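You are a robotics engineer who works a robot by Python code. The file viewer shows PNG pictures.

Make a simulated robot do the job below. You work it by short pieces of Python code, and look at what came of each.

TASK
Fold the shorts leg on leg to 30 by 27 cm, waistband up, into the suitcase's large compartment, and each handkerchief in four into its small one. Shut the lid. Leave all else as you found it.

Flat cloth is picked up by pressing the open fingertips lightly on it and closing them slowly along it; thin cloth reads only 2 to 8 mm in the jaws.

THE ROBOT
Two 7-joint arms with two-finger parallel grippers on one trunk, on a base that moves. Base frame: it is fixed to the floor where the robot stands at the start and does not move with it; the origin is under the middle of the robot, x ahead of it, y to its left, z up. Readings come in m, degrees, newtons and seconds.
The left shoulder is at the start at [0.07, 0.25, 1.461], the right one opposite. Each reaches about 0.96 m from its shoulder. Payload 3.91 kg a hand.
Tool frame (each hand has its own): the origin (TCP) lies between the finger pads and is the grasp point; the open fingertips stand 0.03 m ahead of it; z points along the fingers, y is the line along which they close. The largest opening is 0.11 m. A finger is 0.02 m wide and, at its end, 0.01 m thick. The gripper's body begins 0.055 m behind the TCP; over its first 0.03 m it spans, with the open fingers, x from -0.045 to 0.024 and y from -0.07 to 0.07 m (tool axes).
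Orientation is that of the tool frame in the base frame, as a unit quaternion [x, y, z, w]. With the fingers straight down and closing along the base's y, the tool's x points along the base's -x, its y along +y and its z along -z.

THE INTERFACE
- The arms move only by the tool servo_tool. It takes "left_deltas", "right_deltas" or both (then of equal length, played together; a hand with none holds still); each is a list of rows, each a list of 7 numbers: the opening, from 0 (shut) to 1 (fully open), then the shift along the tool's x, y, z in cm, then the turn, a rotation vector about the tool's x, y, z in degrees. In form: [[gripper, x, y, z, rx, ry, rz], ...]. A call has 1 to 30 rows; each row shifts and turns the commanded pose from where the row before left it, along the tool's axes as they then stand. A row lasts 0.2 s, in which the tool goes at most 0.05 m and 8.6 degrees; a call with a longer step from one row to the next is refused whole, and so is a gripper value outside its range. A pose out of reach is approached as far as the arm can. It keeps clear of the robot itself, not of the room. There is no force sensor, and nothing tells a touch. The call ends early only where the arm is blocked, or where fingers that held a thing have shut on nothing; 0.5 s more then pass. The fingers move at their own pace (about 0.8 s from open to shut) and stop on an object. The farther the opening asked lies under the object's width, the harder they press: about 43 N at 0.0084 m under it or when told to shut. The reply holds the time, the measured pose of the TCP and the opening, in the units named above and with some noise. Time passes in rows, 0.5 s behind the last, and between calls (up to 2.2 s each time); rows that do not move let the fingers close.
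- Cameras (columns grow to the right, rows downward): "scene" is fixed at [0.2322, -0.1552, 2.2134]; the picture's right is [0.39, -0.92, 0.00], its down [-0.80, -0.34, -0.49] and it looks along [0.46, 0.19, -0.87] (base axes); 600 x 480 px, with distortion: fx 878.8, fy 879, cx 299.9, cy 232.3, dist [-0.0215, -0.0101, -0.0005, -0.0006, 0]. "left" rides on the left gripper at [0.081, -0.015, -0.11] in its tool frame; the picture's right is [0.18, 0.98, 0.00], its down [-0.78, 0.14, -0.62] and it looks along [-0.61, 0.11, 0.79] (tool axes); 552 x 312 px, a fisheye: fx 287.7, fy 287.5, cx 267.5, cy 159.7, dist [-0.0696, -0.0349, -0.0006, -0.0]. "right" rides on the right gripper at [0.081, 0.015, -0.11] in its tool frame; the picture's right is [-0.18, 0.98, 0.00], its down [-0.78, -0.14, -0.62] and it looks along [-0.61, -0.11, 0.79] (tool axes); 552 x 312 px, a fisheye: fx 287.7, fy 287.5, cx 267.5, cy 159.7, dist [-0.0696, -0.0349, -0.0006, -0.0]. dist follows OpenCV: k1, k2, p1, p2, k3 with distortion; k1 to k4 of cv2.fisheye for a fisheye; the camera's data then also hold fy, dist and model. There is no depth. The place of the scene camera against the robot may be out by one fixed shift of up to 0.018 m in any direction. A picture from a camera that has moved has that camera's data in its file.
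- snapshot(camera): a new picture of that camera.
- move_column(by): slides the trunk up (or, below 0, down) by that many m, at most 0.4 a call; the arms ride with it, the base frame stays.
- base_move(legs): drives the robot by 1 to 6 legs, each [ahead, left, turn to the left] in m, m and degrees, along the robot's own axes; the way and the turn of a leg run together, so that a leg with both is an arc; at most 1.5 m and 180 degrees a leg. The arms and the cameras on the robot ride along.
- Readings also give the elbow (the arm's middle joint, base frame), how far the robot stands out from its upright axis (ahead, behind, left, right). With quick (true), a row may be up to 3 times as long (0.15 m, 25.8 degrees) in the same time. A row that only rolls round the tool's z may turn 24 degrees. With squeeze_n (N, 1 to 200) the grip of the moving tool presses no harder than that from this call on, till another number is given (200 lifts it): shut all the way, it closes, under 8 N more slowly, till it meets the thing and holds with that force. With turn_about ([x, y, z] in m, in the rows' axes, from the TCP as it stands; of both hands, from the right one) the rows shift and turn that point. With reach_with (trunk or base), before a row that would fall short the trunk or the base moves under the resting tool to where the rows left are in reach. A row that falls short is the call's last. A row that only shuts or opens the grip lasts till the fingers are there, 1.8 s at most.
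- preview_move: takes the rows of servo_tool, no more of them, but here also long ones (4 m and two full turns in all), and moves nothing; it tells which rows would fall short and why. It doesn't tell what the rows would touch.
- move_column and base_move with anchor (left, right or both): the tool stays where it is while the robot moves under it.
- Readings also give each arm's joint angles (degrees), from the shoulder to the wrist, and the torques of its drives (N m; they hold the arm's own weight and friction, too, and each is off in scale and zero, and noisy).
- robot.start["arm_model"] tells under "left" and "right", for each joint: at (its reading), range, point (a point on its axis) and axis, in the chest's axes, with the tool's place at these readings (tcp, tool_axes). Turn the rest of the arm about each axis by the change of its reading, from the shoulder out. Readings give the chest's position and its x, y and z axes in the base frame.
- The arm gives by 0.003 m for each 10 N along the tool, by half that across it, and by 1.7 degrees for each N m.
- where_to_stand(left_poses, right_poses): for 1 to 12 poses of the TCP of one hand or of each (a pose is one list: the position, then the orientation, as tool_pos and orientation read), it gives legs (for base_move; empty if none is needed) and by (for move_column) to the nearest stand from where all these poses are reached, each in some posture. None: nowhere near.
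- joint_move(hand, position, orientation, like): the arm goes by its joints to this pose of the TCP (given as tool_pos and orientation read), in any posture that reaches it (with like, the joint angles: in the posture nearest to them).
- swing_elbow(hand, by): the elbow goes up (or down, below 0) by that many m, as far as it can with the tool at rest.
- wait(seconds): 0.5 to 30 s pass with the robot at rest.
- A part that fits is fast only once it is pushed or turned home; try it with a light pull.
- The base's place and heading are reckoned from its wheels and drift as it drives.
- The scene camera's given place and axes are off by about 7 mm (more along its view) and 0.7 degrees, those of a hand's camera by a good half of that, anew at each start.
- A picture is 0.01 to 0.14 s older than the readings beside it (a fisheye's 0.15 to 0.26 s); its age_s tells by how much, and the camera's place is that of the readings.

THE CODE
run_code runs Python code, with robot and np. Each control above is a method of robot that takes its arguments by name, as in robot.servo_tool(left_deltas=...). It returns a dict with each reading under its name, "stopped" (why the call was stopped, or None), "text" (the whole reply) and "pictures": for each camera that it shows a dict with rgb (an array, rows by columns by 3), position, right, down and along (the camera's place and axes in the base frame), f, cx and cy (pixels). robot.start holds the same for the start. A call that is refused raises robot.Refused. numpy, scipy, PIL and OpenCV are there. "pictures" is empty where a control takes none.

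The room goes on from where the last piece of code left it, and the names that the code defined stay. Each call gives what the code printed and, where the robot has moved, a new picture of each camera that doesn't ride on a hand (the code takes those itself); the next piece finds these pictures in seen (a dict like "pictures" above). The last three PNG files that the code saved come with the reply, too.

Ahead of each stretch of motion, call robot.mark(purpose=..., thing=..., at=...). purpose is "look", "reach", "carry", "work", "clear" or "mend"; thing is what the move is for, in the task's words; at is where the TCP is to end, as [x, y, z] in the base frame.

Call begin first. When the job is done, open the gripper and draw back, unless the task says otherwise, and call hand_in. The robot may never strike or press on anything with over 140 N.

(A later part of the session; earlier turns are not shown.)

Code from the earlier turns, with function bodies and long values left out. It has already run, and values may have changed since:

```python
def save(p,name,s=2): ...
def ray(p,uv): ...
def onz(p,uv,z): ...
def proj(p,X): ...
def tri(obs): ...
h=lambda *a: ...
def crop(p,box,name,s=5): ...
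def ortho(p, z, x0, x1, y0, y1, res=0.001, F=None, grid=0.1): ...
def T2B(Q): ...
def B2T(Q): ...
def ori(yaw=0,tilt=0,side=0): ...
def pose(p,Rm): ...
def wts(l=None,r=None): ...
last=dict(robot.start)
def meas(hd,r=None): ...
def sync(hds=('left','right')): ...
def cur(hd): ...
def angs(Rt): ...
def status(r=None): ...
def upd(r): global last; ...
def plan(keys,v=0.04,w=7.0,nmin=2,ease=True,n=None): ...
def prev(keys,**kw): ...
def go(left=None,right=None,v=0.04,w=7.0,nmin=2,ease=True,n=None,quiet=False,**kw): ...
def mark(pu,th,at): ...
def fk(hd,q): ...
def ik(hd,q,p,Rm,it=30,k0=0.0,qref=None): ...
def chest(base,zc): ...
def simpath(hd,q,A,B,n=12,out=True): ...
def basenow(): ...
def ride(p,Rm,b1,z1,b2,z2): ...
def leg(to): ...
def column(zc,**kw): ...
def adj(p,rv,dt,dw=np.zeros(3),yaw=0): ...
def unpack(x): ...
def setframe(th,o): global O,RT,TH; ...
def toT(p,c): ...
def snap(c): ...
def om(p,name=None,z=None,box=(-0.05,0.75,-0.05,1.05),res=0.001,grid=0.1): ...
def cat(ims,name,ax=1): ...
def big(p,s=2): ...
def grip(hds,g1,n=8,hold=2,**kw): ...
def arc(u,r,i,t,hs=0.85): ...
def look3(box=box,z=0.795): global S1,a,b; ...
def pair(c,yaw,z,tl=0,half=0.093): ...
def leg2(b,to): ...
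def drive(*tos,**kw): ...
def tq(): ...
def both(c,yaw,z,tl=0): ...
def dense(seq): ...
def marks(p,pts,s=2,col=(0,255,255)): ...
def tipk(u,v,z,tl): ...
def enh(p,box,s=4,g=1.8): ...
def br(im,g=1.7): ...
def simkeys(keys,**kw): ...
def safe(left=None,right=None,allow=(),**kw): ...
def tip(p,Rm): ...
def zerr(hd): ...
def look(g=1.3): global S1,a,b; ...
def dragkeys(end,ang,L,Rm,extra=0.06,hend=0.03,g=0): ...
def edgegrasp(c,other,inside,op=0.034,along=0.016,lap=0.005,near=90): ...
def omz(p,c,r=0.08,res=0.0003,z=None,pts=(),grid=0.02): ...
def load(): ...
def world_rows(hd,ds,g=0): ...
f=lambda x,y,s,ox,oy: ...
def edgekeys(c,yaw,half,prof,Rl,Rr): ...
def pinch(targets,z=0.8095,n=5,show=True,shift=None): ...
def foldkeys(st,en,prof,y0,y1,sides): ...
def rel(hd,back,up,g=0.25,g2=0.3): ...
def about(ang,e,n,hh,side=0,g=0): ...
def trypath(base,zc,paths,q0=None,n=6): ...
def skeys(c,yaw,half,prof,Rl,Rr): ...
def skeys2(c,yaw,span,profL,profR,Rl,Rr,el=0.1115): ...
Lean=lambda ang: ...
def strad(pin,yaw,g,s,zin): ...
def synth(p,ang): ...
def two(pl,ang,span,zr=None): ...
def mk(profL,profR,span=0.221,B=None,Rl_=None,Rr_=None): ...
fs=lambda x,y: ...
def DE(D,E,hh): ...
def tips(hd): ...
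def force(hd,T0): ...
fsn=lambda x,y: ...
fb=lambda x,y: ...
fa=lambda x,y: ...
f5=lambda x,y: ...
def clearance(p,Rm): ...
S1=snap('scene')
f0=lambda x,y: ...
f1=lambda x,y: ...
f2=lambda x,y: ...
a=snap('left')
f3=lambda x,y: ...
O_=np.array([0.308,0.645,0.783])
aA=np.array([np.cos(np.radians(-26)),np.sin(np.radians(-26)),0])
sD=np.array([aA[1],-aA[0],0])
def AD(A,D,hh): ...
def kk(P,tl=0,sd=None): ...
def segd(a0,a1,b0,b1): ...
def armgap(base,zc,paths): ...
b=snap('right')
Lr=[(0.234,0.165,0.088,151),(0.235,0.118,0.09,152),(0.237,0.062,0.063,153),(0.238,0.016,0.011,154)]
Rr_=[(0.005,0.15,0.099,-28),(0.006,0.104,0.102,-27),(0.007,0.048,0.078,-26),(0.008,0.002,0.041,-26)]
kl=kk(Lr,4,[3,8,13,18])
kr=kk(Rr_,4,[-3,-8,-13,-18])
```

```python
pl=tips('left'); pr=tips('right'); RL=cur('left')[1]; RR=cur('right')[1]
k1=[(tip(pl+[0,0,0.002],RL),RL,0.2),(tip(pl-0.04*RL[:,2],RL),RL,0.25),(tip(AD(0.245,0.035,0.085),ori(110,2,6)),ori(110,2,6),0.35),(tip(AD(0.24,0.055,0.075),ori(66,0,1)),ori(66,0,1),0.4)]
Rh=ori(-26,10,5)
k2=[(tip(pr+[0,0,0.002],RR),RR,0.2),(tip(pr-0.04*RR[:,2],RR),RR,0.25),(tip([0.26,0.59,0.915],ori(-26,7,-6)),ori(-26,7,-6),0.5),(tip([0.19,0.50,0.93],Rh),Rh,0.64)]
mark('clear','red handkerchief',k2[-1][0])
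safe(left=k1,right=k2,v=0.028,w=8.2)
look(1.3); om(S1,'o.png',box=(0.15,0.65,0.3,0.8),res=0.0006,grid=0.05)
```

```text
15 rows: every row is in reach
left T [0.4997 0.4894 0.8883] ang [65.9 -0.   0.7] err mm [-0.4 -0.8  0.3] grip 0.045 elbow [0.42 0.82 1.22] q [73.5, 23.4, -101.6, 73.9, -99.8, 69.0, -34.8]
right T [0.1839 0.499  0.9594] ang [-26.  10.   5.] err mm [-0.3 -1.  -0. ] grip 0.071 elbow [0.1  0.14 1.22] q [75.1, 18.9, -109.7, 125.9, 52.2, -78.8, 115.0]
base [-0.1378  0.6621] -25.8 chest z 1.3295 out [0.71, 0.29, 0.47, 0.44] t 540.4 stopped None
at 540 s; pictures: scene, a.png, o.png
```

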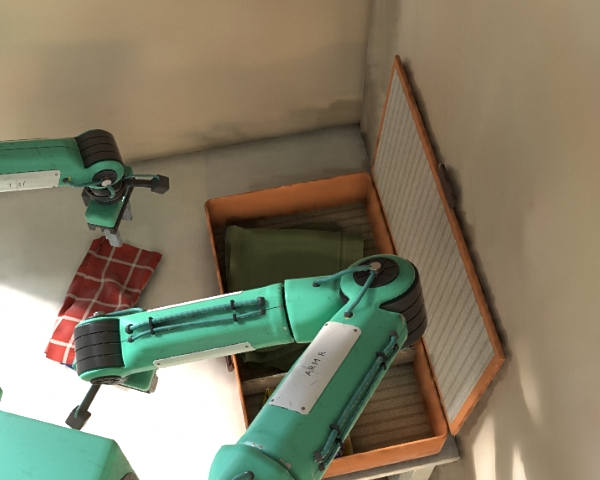

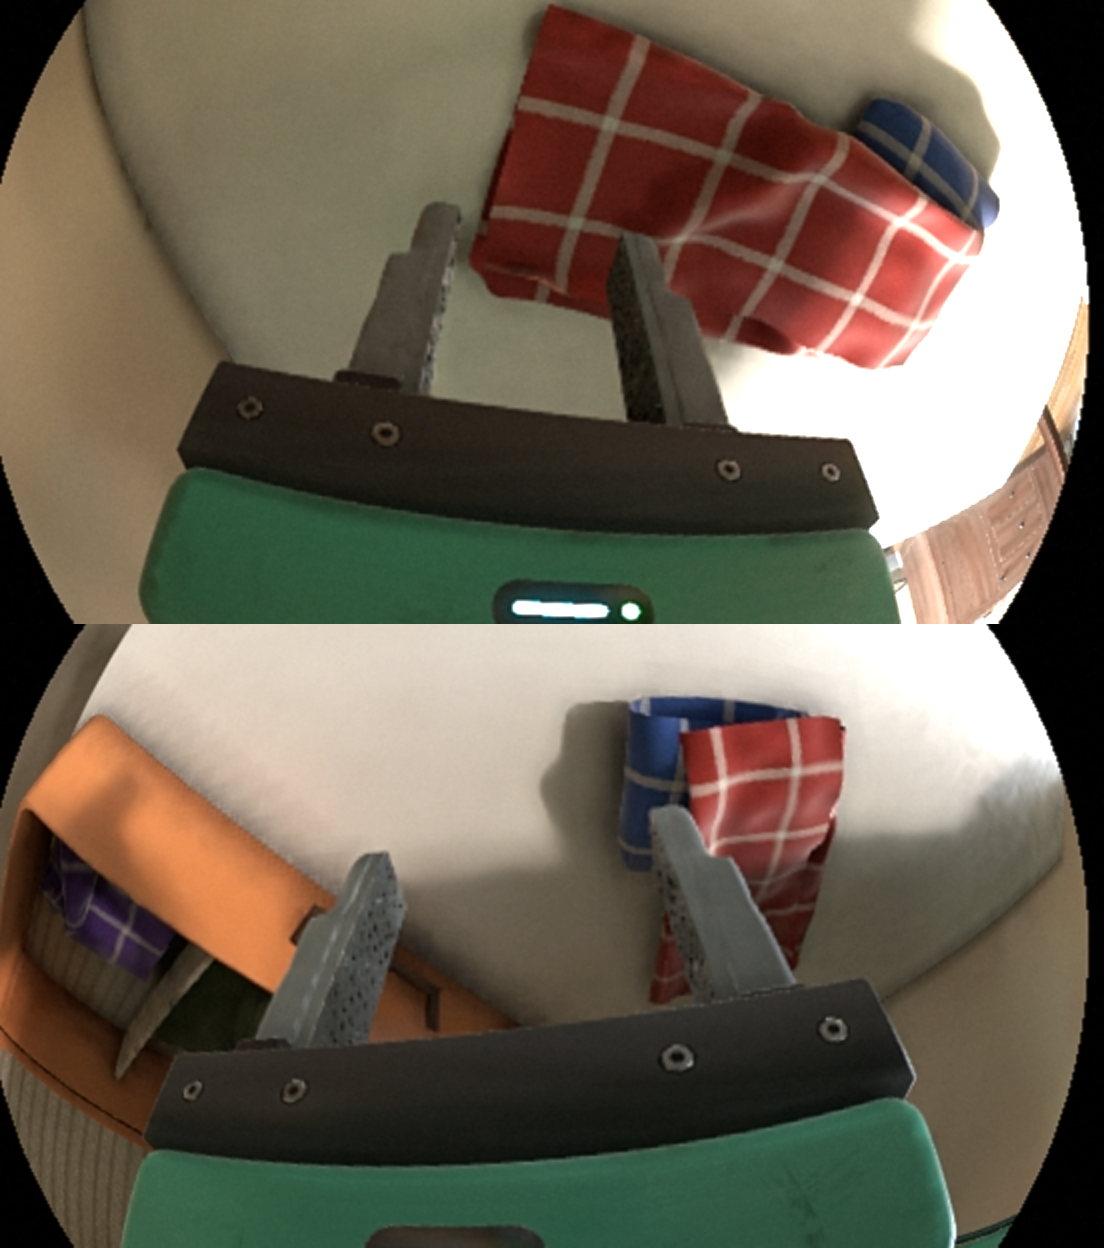

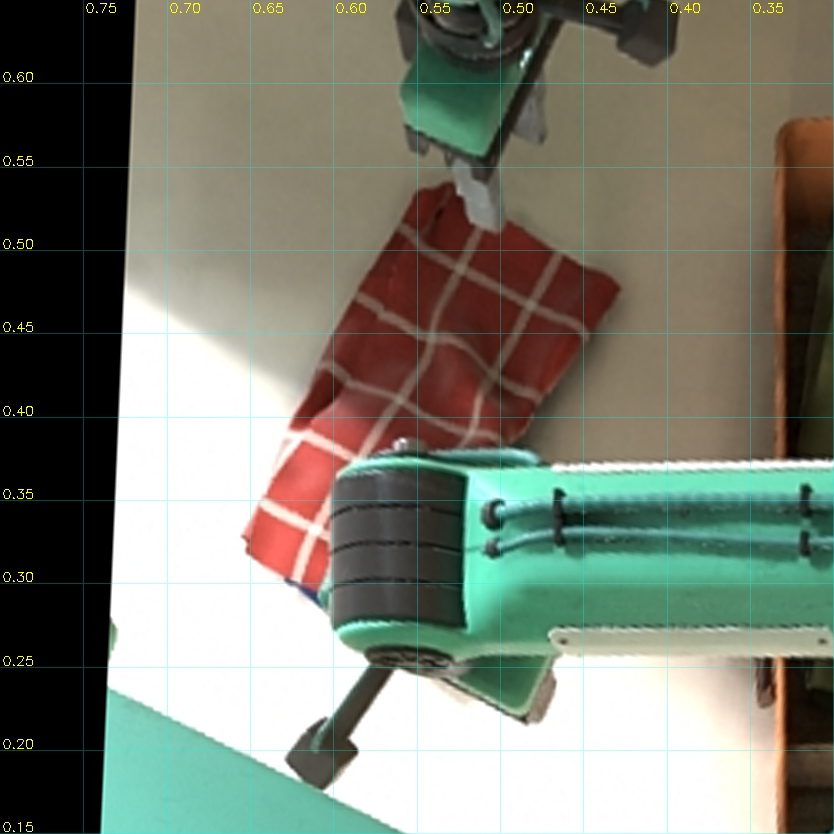

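```python
E_=[onz(a,np.array([h(x,y)]),0.784)[0] for x,y in [(549,5),(513,125),(496,175),(482,225),(470,262)]]
for q in E_: print(q.round(3),'A %.3f D %.3f'%((q-O_)@aA,(q-O_)@sD))
for x,y,z in [(903,363,0.81),(983,235,0.81),(790,106,0.795),(848,137,0.805)]:
    q=onz(a,np.array([h(x,y)]),z)[0]; print(q.round(3),'A %.3f D %.3f'%((q-O_)@aA,(q-O_)@sD))
pe=(E_[1]+E_[2])/2; op=0.042; yw=np.degrees(np.arctan2(*(E_[4]-E_[0])[1::-1])); print(yw)
Rg=ori(yw,0,1.5); inn=Rg[:,1]*[1,1,0]; pg=pe+inn*(op/2-0.004); pg[2]=0.7785; print(pg)
kl=[(tip(pg+[0,0,0.04],Rg),Rg,op/0.11),(tip(pg+[0,0,0.016],Rg),Rg,op/0.11),(tip(pg,Rg),Rg,op/0.11)]
mark('reach','red handkerchief',kl[-1][0])
if safe(left=kl,v=0.022,quiet=True):
    print(load()); pre=snap('left'); cat([enh(pre,(150,10,390,200),4,1.8)],'c.png',1)
```

```text
[0.48  0.431 0.784] A 0.249 D 0.117
[0.506 0.476 0.784] A 0.252 D 0.065
[0.518 0.496 0.784] A 0.254 D 0.042
[0.531 0.517 0.784] A 0.256 D 0.017
[0.541 0.534 0.784] A 0.259 D -0.003
[0.321 0.637 0.81 ] A 0.015 D 0.001
[0.272 0.558 0.81 ] A 0.006 D 0.094
[0.393 0.485 0.795] A 0.147 D 0.107
[0.37  0.497 0.805] A 0.121 D 0.105
59.29003371954642
[0.4974 0.4946 0.7785]
6 rows: every row is in reach
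{'left': [0.5, -0.8, 4.3], 'right': [-0.9, -0.5, 0.4]}
at 542 s; pictures: scene, c.png
```

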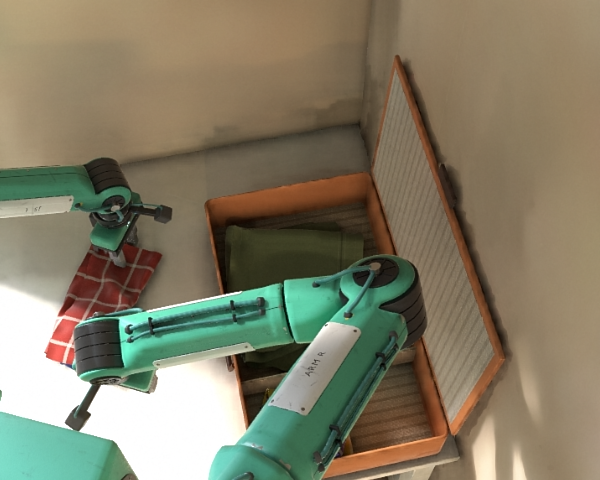

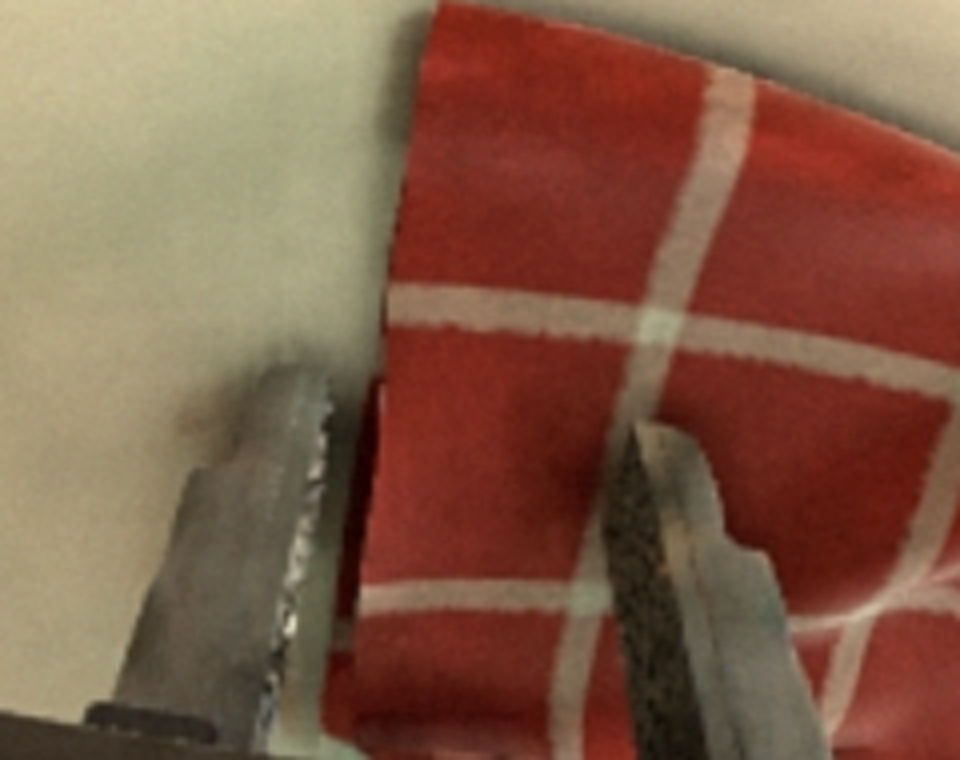

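```python
mark('work','red handkerchief',AD(0.039,0.052,0.066))
go(left=[(cur('left')[0]+0.015*inn,None,0.0)],n=5,ease=False,quiet=True); print('grip',last['left_grip_width'])
st=tips('left'); print((st-O_)@aA,(st-O_)@sD)
if last['left_grip_width']>0.0015:
    R1=ori(60,0,-2)
    safe(left=[(tip(AD(0.208,0.055,0.052),R1),R1,0)],v=0.025,quiet=True); print('grip',last['left_grip_width'])
a=snap('left'); cat([enh(a,(130,0,420,200),4,1.8)],'c.png',1)
prof=[(0.175,0.088,ori(61,0,-6)),(0.13,0.112,ori(62,0,-11)),(0.082,0.102,ori(63,0,-17)),(0.05,0.068,ori(64,0,-22)),(0.039,0.038,ori(64,0,-25))]
kl=[(tip(AD(A,0.054,hh),R_),R_,0) for A,hh,R_ in prof]
p0=tips('right'); p1=np.array([0.17,0.47,1.04]); Rh=cur('right')[1]
kr=[(tip(p0+(p1-p0)*s,Rh),Rh,0.64) for s in (0.35,0.7,0.95,1.0,1.0)]
print(simkeys(dict(left=kl,right=kr),v=0.026)); r=prev(dict(left=kl,right=kr),v=0.026)
```

```text
grip 0.003
0.22122683967831716 0.050876040160414596
4 rows: every row is in reach
grip 0.003
{'left': {'minv': np.float64(0.845), 'minz': np.float64(1.174), 'err': np.float64(0.0), 'q': [64.0, 35.0, -115.0, 116.0, -156.0, 72.0, 14.0], 'bad': []}, 'right': {'minv': np.float64(0.106), 'minz': np.float64(1.232), 'err': np.float64(0.0), 'q': [86.0, 26.0, -101.0, 135.0, 67.0, -83.0, 112.0], 'bad': []}}
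11 rows: every row is in reach
at 545 s; pictures: scene, c.png
```

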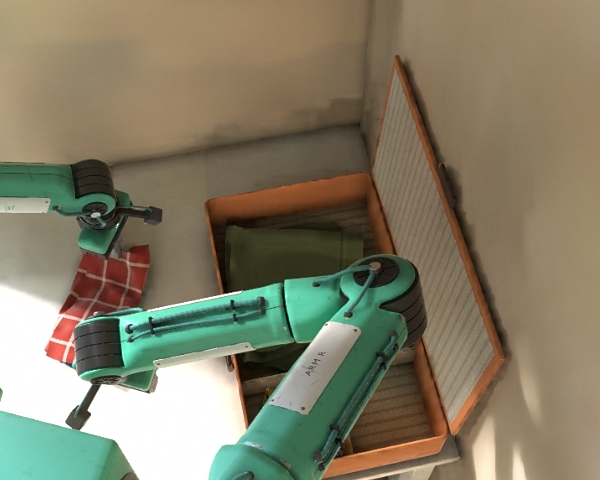

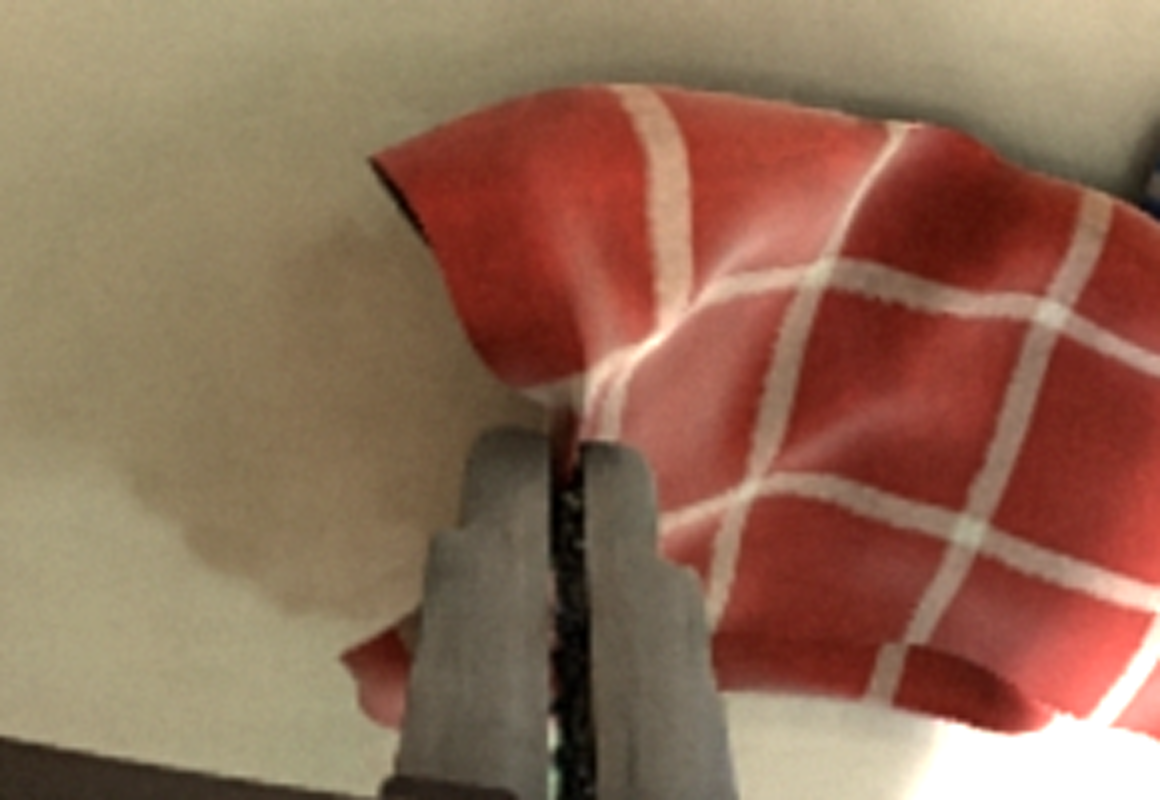

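```python
p1=np.array([0.175,0.49,1.045])
kr=[(tip(p0+(p1-p0)*s,Rh),Rh,0.64) for s in (0.35,0.7,0.95,1.0,1.0)]
safe(left=kl,right=kr,v=0.024)
look(1.2)
```

```text
12 rows: every row is in reach
left T [0.3078 0.5852 0.8482] ang [ 63.9   0.1 -24.7] err mm [-0.2  0.2  0. ] grip 0.003 elbow [0.39 0.92 1.17] q [62.9, 35.6, -114.2, 117.7, -157.0, 72.7, 13.5]
right T [0.1684 0.4881 1.074 ] ang [-25.9  10.    5. ] err mm [-0.8 -1.9 -0.4] grip 0.071 elbow [0.1  0.12 1.3 ] q [85.8, 21.5, -99.9, 135.3, 67.7, -84.7, 116.5]
base [-0.1378  0.6621] -25.8 chest z 1.3298 out [0.53, 0.29, 0.55, 0.45] t 547.9 stopped None
at 548 s; pictures: scene, a.png
```

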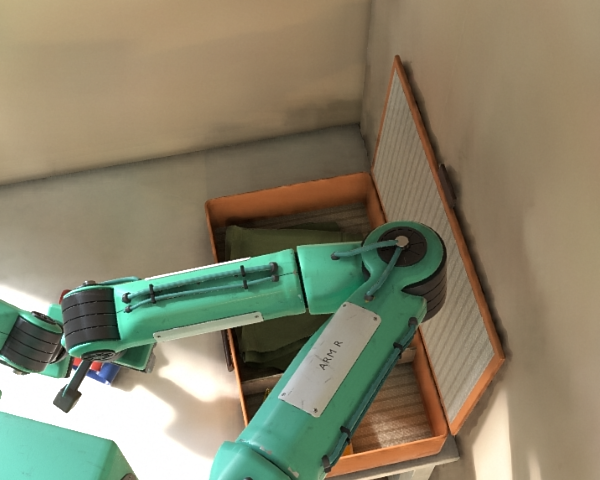

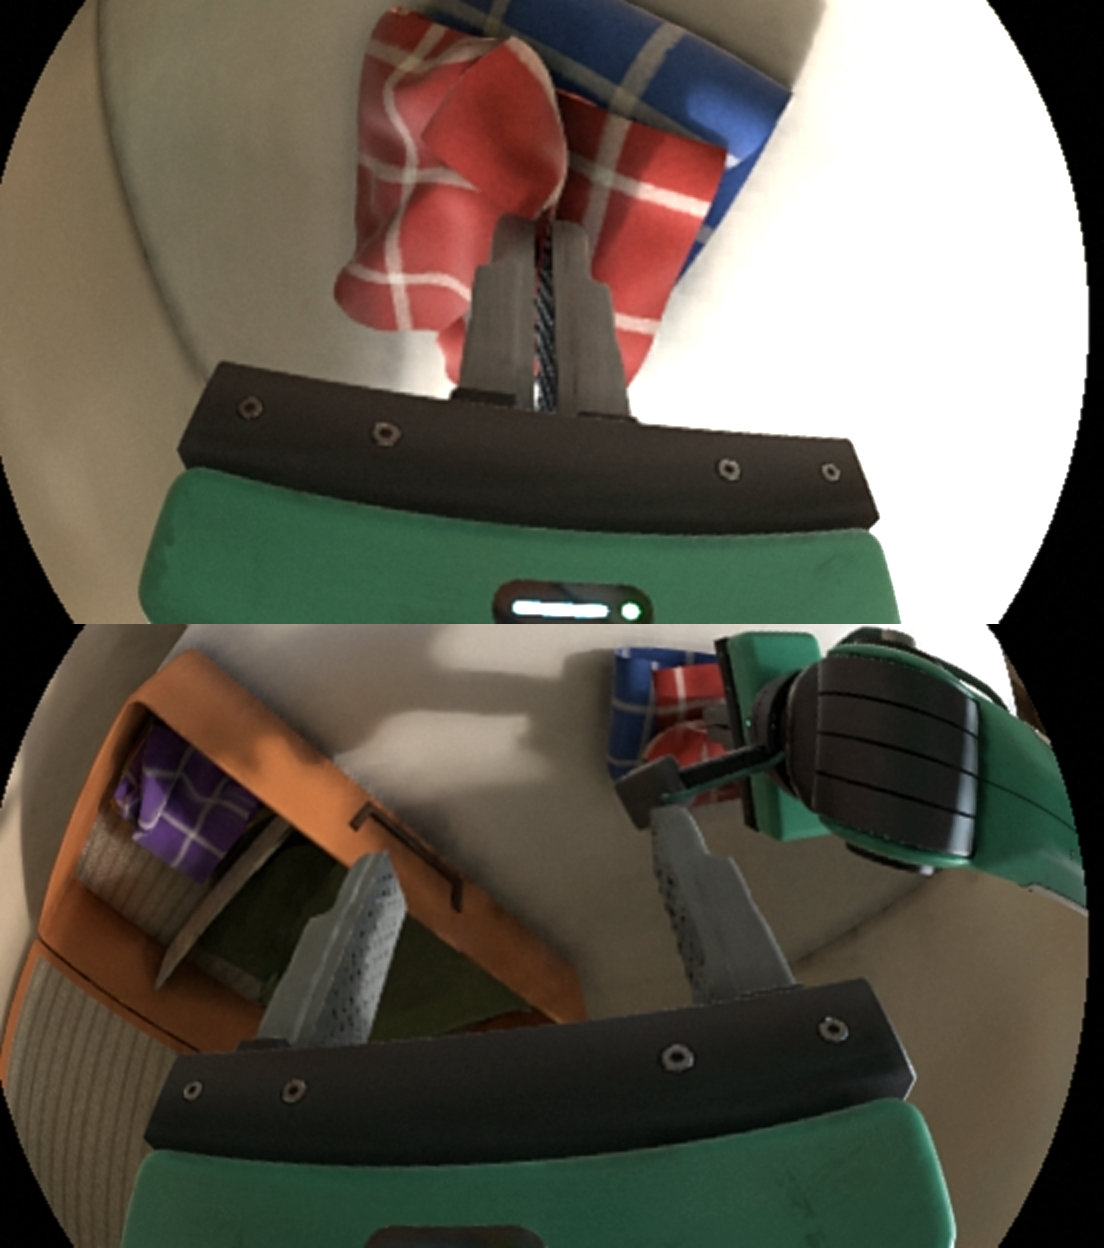

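```python
RL=cur('left')[1]
kl=[(tip(AD(0.033,0.054,0.037),RL),RL,0.0),(tip(AD(0.030,0.054,0.039),RL),RL,0.16),(tip(AD(0.008,0.054,0.05),RL),RL,0.22),(tip(AD(-0.02,0.04,0.085),ori(64,0,-18)),ori(64,0,-18),0.3),(tip([0.33,0.74,0.93],ori(64,0,-3)),ori(64,0,-3),0.6)]
mark('clear','red handkerchief',kl[-1][0])
safe(left=kl,v=0.022)
look(1.2); om(S1,'o.png',box=(0.15,0.55,0.4,0.8),res=0.0005,grid=0.05,z=0.81)
```

```text
13 rows: every row is in reach
left T [0.3282 0.7403 0.9596] ang [64.  -0.2 -3.3] err mm [-0.4 -0.4 -0.4] grip 0.065 elbow [0.35 1.09 1.29] q [79.5, 64.2, -113.1, 132.1, -120.0, 68.8, -15.5]
right T [0.1691 0.489  1.0741] ang [-25.9  10.    4.9] err mm [-0.1 -0.9 -0.3] grip 0.071 elbow [0.1  0.12 1.3 ] q [85.9, 21.5, -99.8, 135.3, 67.9, -84.7, 116.4]
base [-0.1378  0.6621] -25.8 chest z 1.3289 out [0.53, 0.29, 0.68, 0.45] t 551.5 stopped None
at 552 s; pictures: scene, a.png, o.png
```

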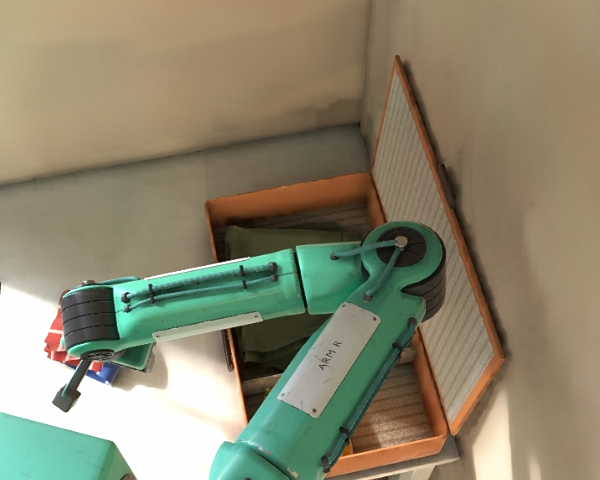

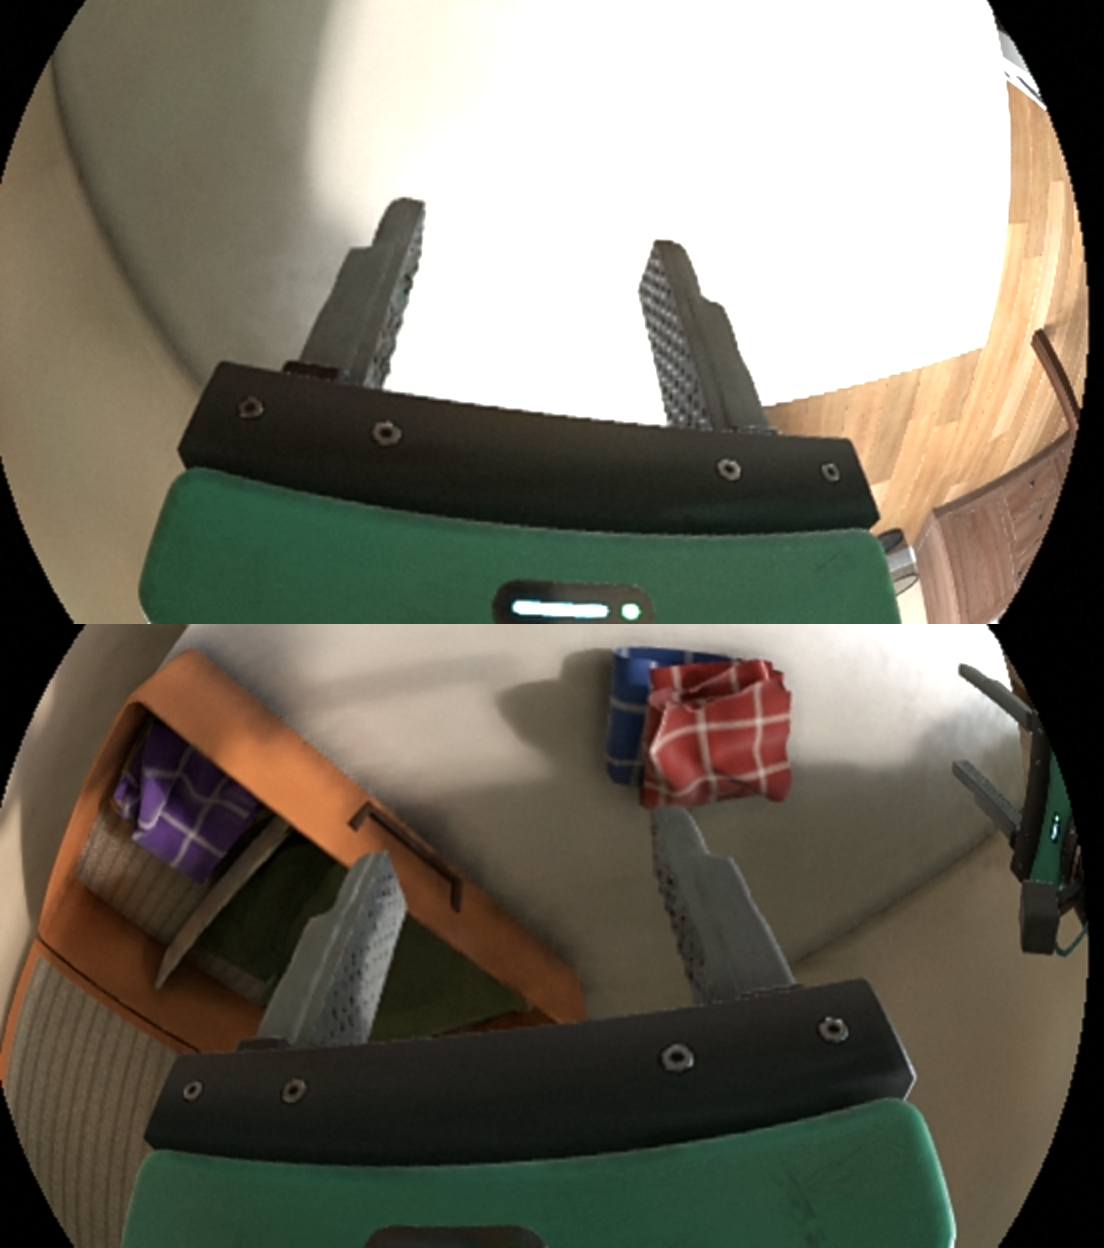

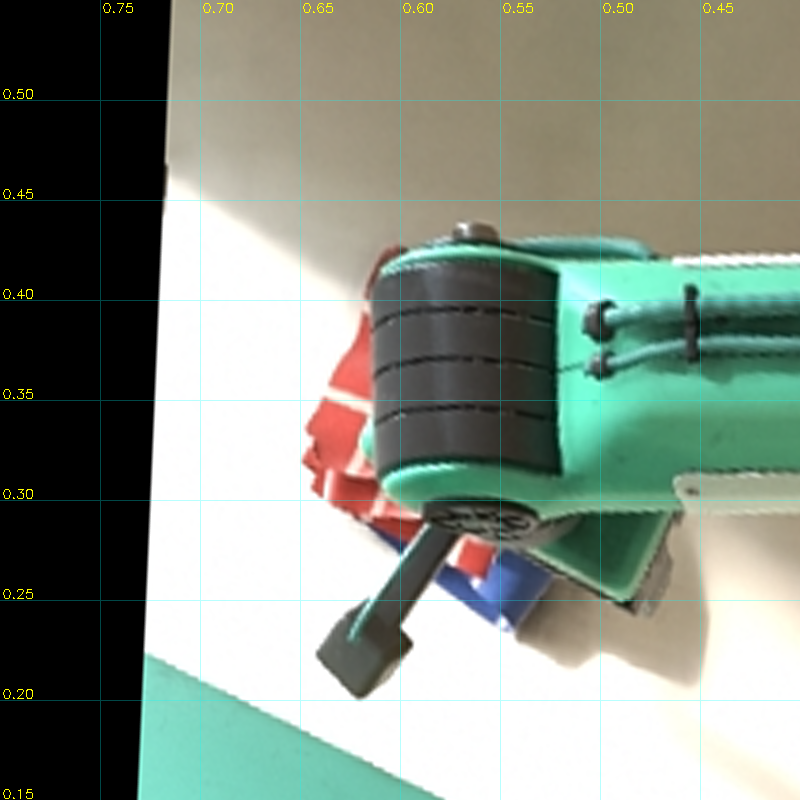

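```python
Rh=ori(-26,6,2)
kr=[(tip(AD(0.035,0.085,0.105),Rh),Rh,0.64)]
mark('reach','blue and red handkerchiefs',kr[-1][0])
safe(right=kr,v=0.035)
b1=b; look(1.2); cat([enh(b,(200,0,460,200),5,1.4)],'c.png',1); om(S1,'o.png',box=(0.15,0.55,0.4,0.8),res=0.0005,grid=0.05,z=0.81)
```

```text
8 rows: every row is in reach
left T [0.3281 0.7402 0.9597] ang [64.  -0.2 -3.3] err mm [-0.4 -0.5 -0.3] grip 0.065 elbow [0.35 1.09 1.29] q [79.5, 64.2, -113.0, 132.2, -120.0, 68.9, -15.4]
right T [0.2992 0.5526 0.9176] ang [-25.9   5.9   2.1] err mm [ 0.2 -1.1 -0.2] grip 0.071 elbow [0.15 0.22 1.21] q [73.1, 5.3, -106.6, 99.0, 63.3, -74.3, 100.9]
base [-0.1378  0.6621] -25.8 chest z 1.329 out [0.53, 0.29, 0.68, 0.33] t 553.5 stopped None
at 554 s; pictures: scene, a.png, c.png, o.png
```

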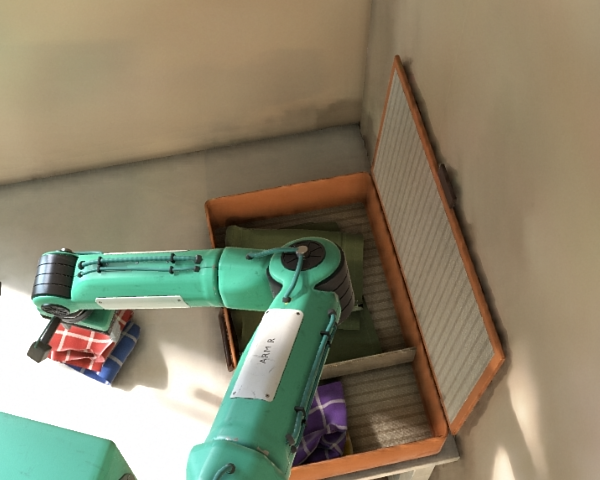

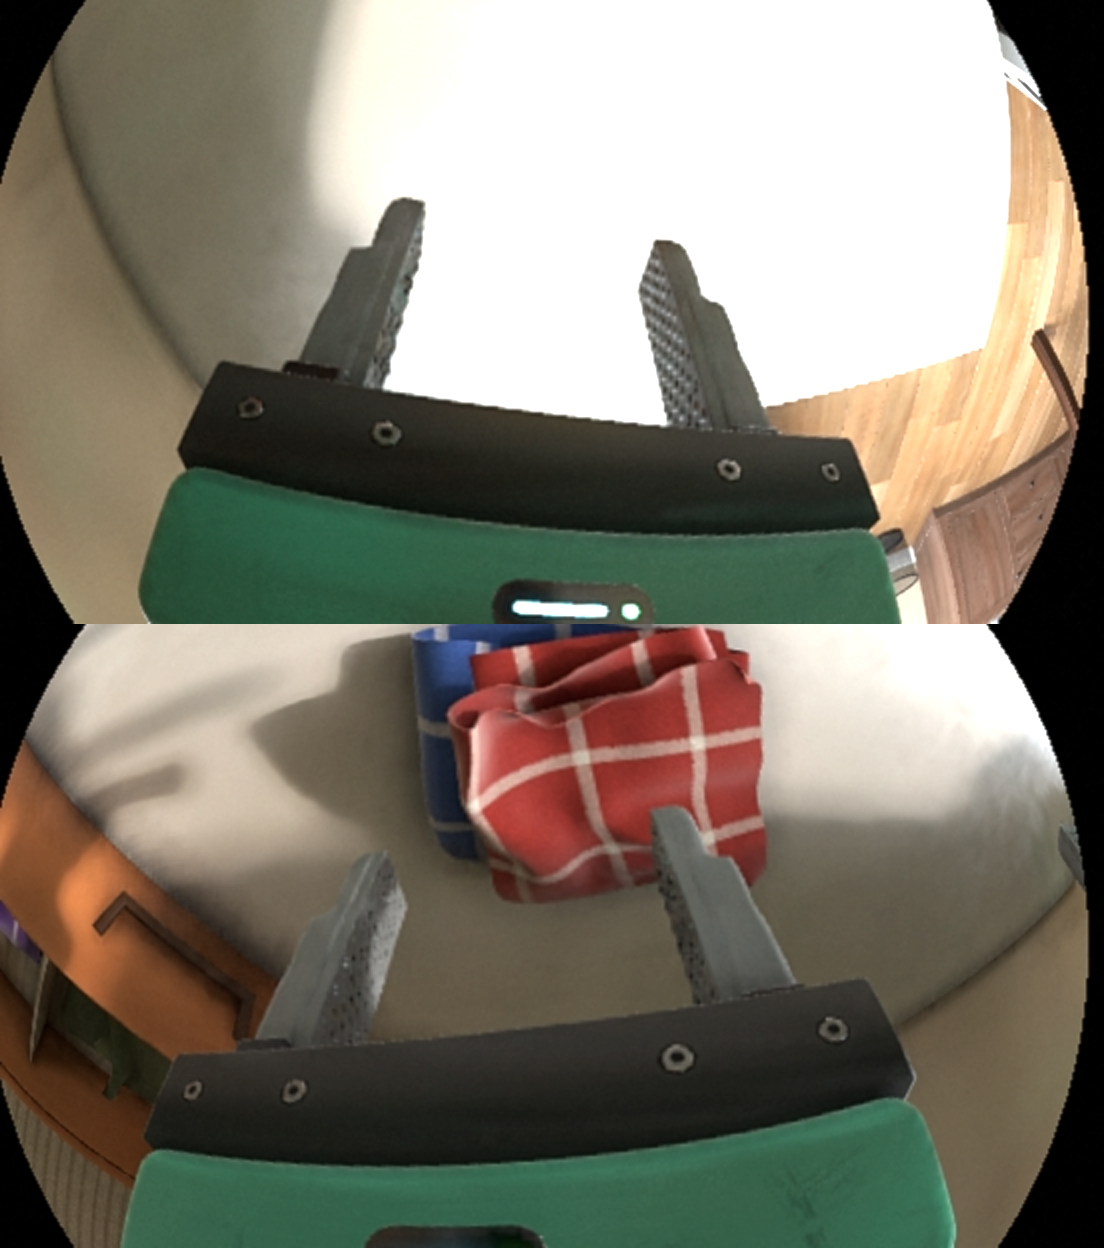

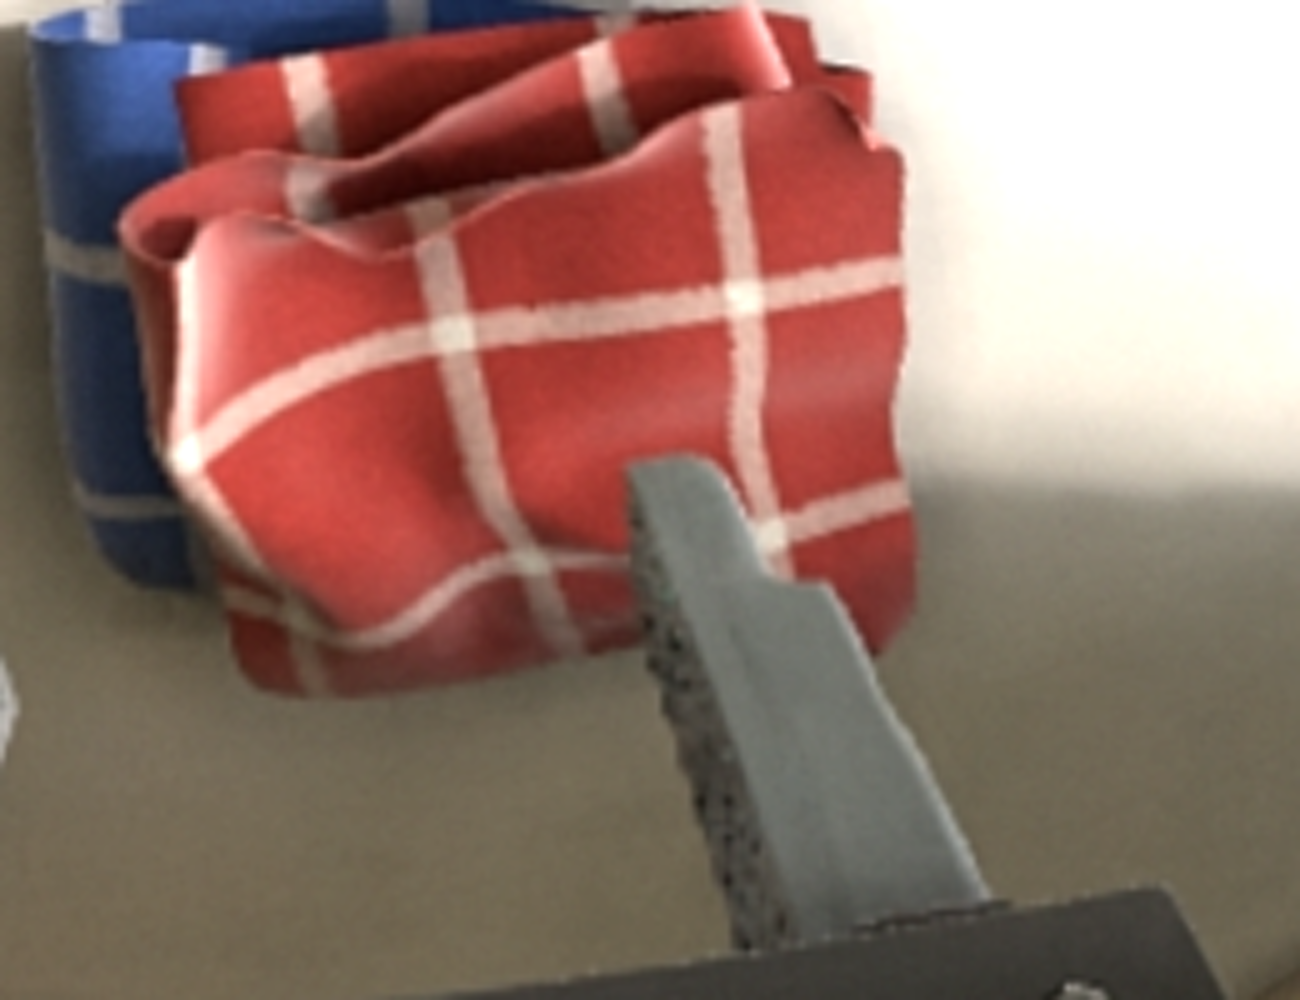

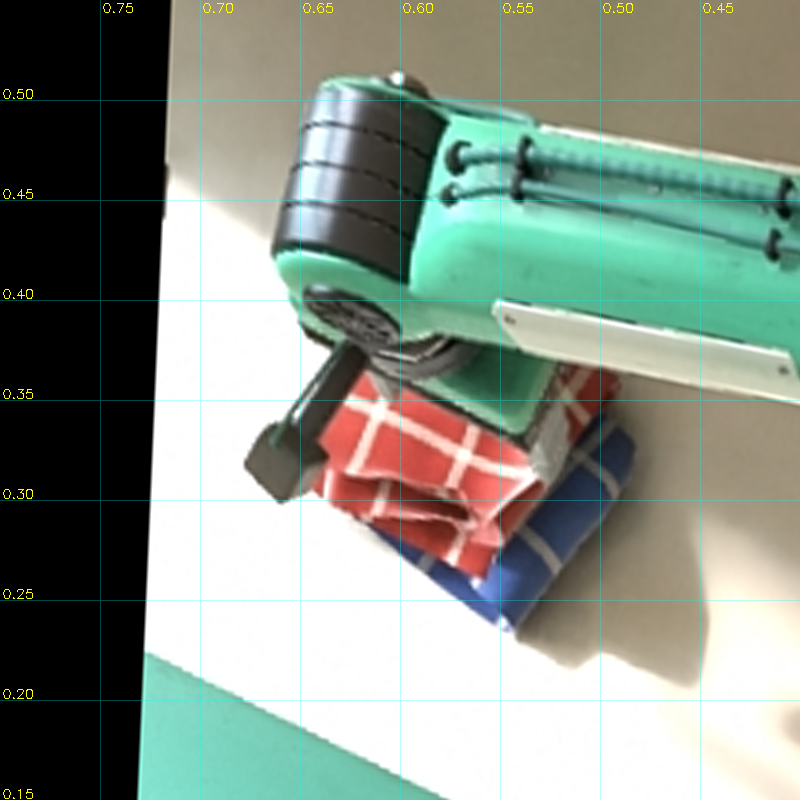

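```python
f5=lambda x,y:(200+x/5,y/5)
for nm,q,z in [('blue edge near',(33,25),0.792),('blue edge mid',(50,250),0.792),('blue edge far',(82,500),0.792),('blue far corner',(130,580),0.79),('red low corner',(175,85),0.81),('red far right',(240,670),0.795),('red far',(570,660),0.80),('red far left',(900,640),0.80),('red left',(905,270),0.815),('red near left',(870,72),0.81)]:
    X=onz(b,np.array([f5(*q)]),z)[0]; print(nm,X.round(3),'A %.3f D %.3f'%((X-O_)@aA,(X-O_)@sD))
for nm,q1,q2 in [('top cross',h(702,728-624),f5(452,335)),('left cross',h(757,720-624),f5(745,297)),('right cross',h(655,750-624),f5(187,455)),('far cross',h(712,778-624),f5(530,558))]:
    X,res=tri([(b1,q1),(b,q2)]); print(nm,X.round(3),'A %.3f D %.3f'%((X-O_)@aA,(X-O_)@sD),np.abs(res).max().round(1))
```

```text
blue edge near [0.24  0.546 0.792] A -0.018 D 0.119
blue edge mid [0.273 0.522 0.792] A 0.023 D 0.126
blue edge far [0.315 0.492 0.792] A 0.073 D 0.134
blue far corner [0.336 0.486 0.79 ] A 0.095 D 0.130
red low corner [0.26 0.56 0.81] A -0.006 D 0.097
red far right [0.364 0.492 0.795] A 0.117 D 0.113
red far [0.398 0.547 0.8  ] A 0.124 D 0.048
red far left [0.437 0.608 0.8  ] A 0.132 D -0.023
red left [0.349 0.64  0.815] A 0.040 D -0.013
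red near left [0.317 0.652 0.81 ] A 0.005 D -0.010
top cross [0.321 0.568 0.81 ] A 0.045 D 0.063 0.3
left cross [0.35  0.614 0.795] A 0.052 D 0.010 0.3
right cross [0.304 0.529 0.83 ] A 0.047 D 0.106 0.1
far cross [0.367 0.555 0.808] A 0.093 D 0.055 0.2
at 554 s; pictures: none, as the robot has not moved
```

```python
pin=AD(0.054,0.062,0)[:2]; YW=-32; g0=0.077
k0=strad(pin,YW,g0,2.0,0.84); k1=strad(pin,YW,g0,2.0,0.80); k2=strad(pin,YW,g0,2.0,0.7815)
mark('reach','blue and red handkerchiefs',k2[0])
T0=tq()
if safe(right=[k0,k1,k2],v=0.02,quiet=True):
    print(load(),force('right',T0)); status(); pre=snap('right'); cat([enh(pre,(130,0,430,210),4,1.5)],'c.png',1)
```

```text
8 rows: every row is in reach
{'left': [-1.0, -0.3, -0.2], 'right': [-0.0, 0.3, 4.4]} (array([  0.8,  -0.4, -12.8]), 12.8)
left T [0.3275 0.7404 0.9598] ang [64.  -0.1 -3.2] err mm [-1.  -0.3 -0.2] grip 0.065 elbow [0.35 1.09 1.29] q [79.4, 64.1, -113.1, 132.0, -120.1, 68.7, -15.4]
right T [0.3084 0.5324 0.8145] ang [-31.8  -0.1   2.9] err mm [-0.   0.3  4.4] grip 0.077 elbow [0.13 0.23 1.15] q [64.3, 5.5, -109.1, 84.8, 64.2, -65.3, 95.0]
base [-0.1378  0.6621] -25.8 chest z 1.3296 out [0.52, 0.29, 0.68, 0.34] t 555.5 stopped None
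at 555 s; pictures: scene, c.png
```

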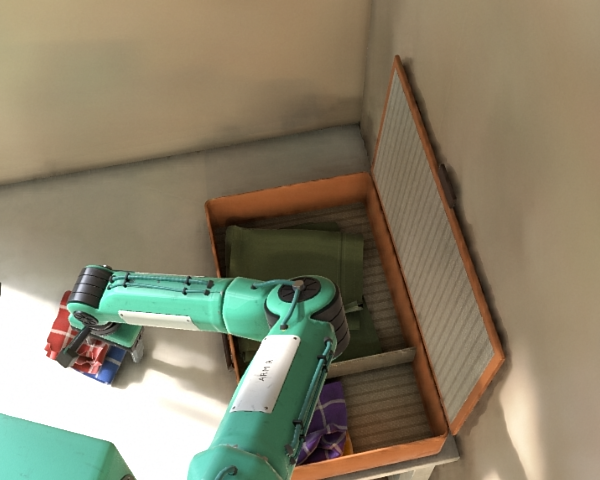

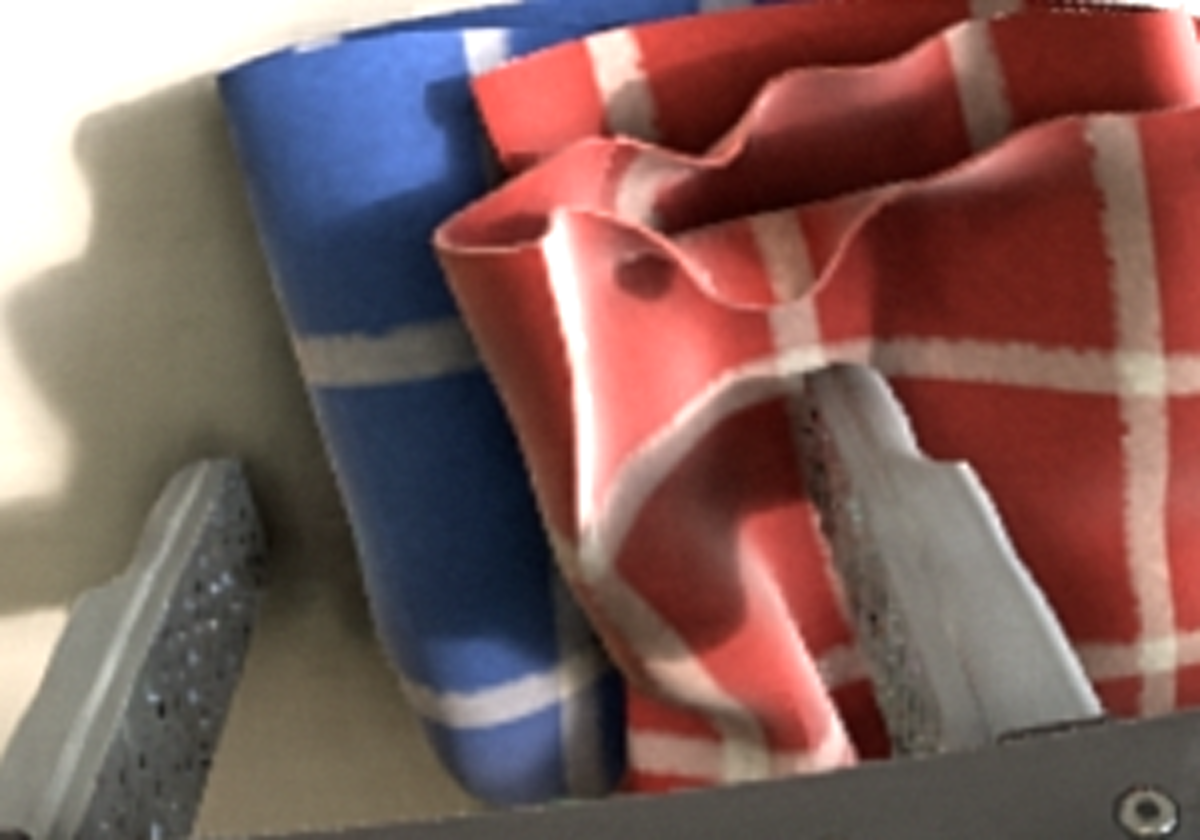

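```python
ks=[strad(pin,YW,g,s,0.7812) for g,s in ((0.055,2.7),(0.032,4.2),(0.012,5.0))]+[strad(pin,YW,0.004,5.0,0.7812)[:2]+(0.0,)]
mark('carry','blue and red handkerchiefs',[0.096,0.10,0.83])
go(right=ks,n=9,ease=False,quiet=True); print(last['right_grip_width'],load())
post=snap('right')
if last['right_grip_width']>0.003:
    R1=ori(YW,0,2); p0=tips('right')
    safe(right=[(tip(p0+[0.004,0.008,0.045],R1),R1,0),(tip(p0+[0.008,0.016,0.105],R1),R1,0)],v=0.02,quiet=True); print(last['right_grip_width'])
look(1.3); cat([enh(post,(130,0,430,210),3,1.5),enh(S1,(20,270,180,400),5,1.2)],'c.png',1) if False else cat([enh(post,(130,0,430,210),3,1.5),enh(S1,(20,274,180,400),5,1.2)],'c.png',1)
```

```text
0.0075 {'left': [-0.7, -0.4, -0.2], 'right': [0.0, -1.6, 4.8]}
7 rows: every row is in reach
0.006
at 560 s; pictures: scene, a.png, c.png
```

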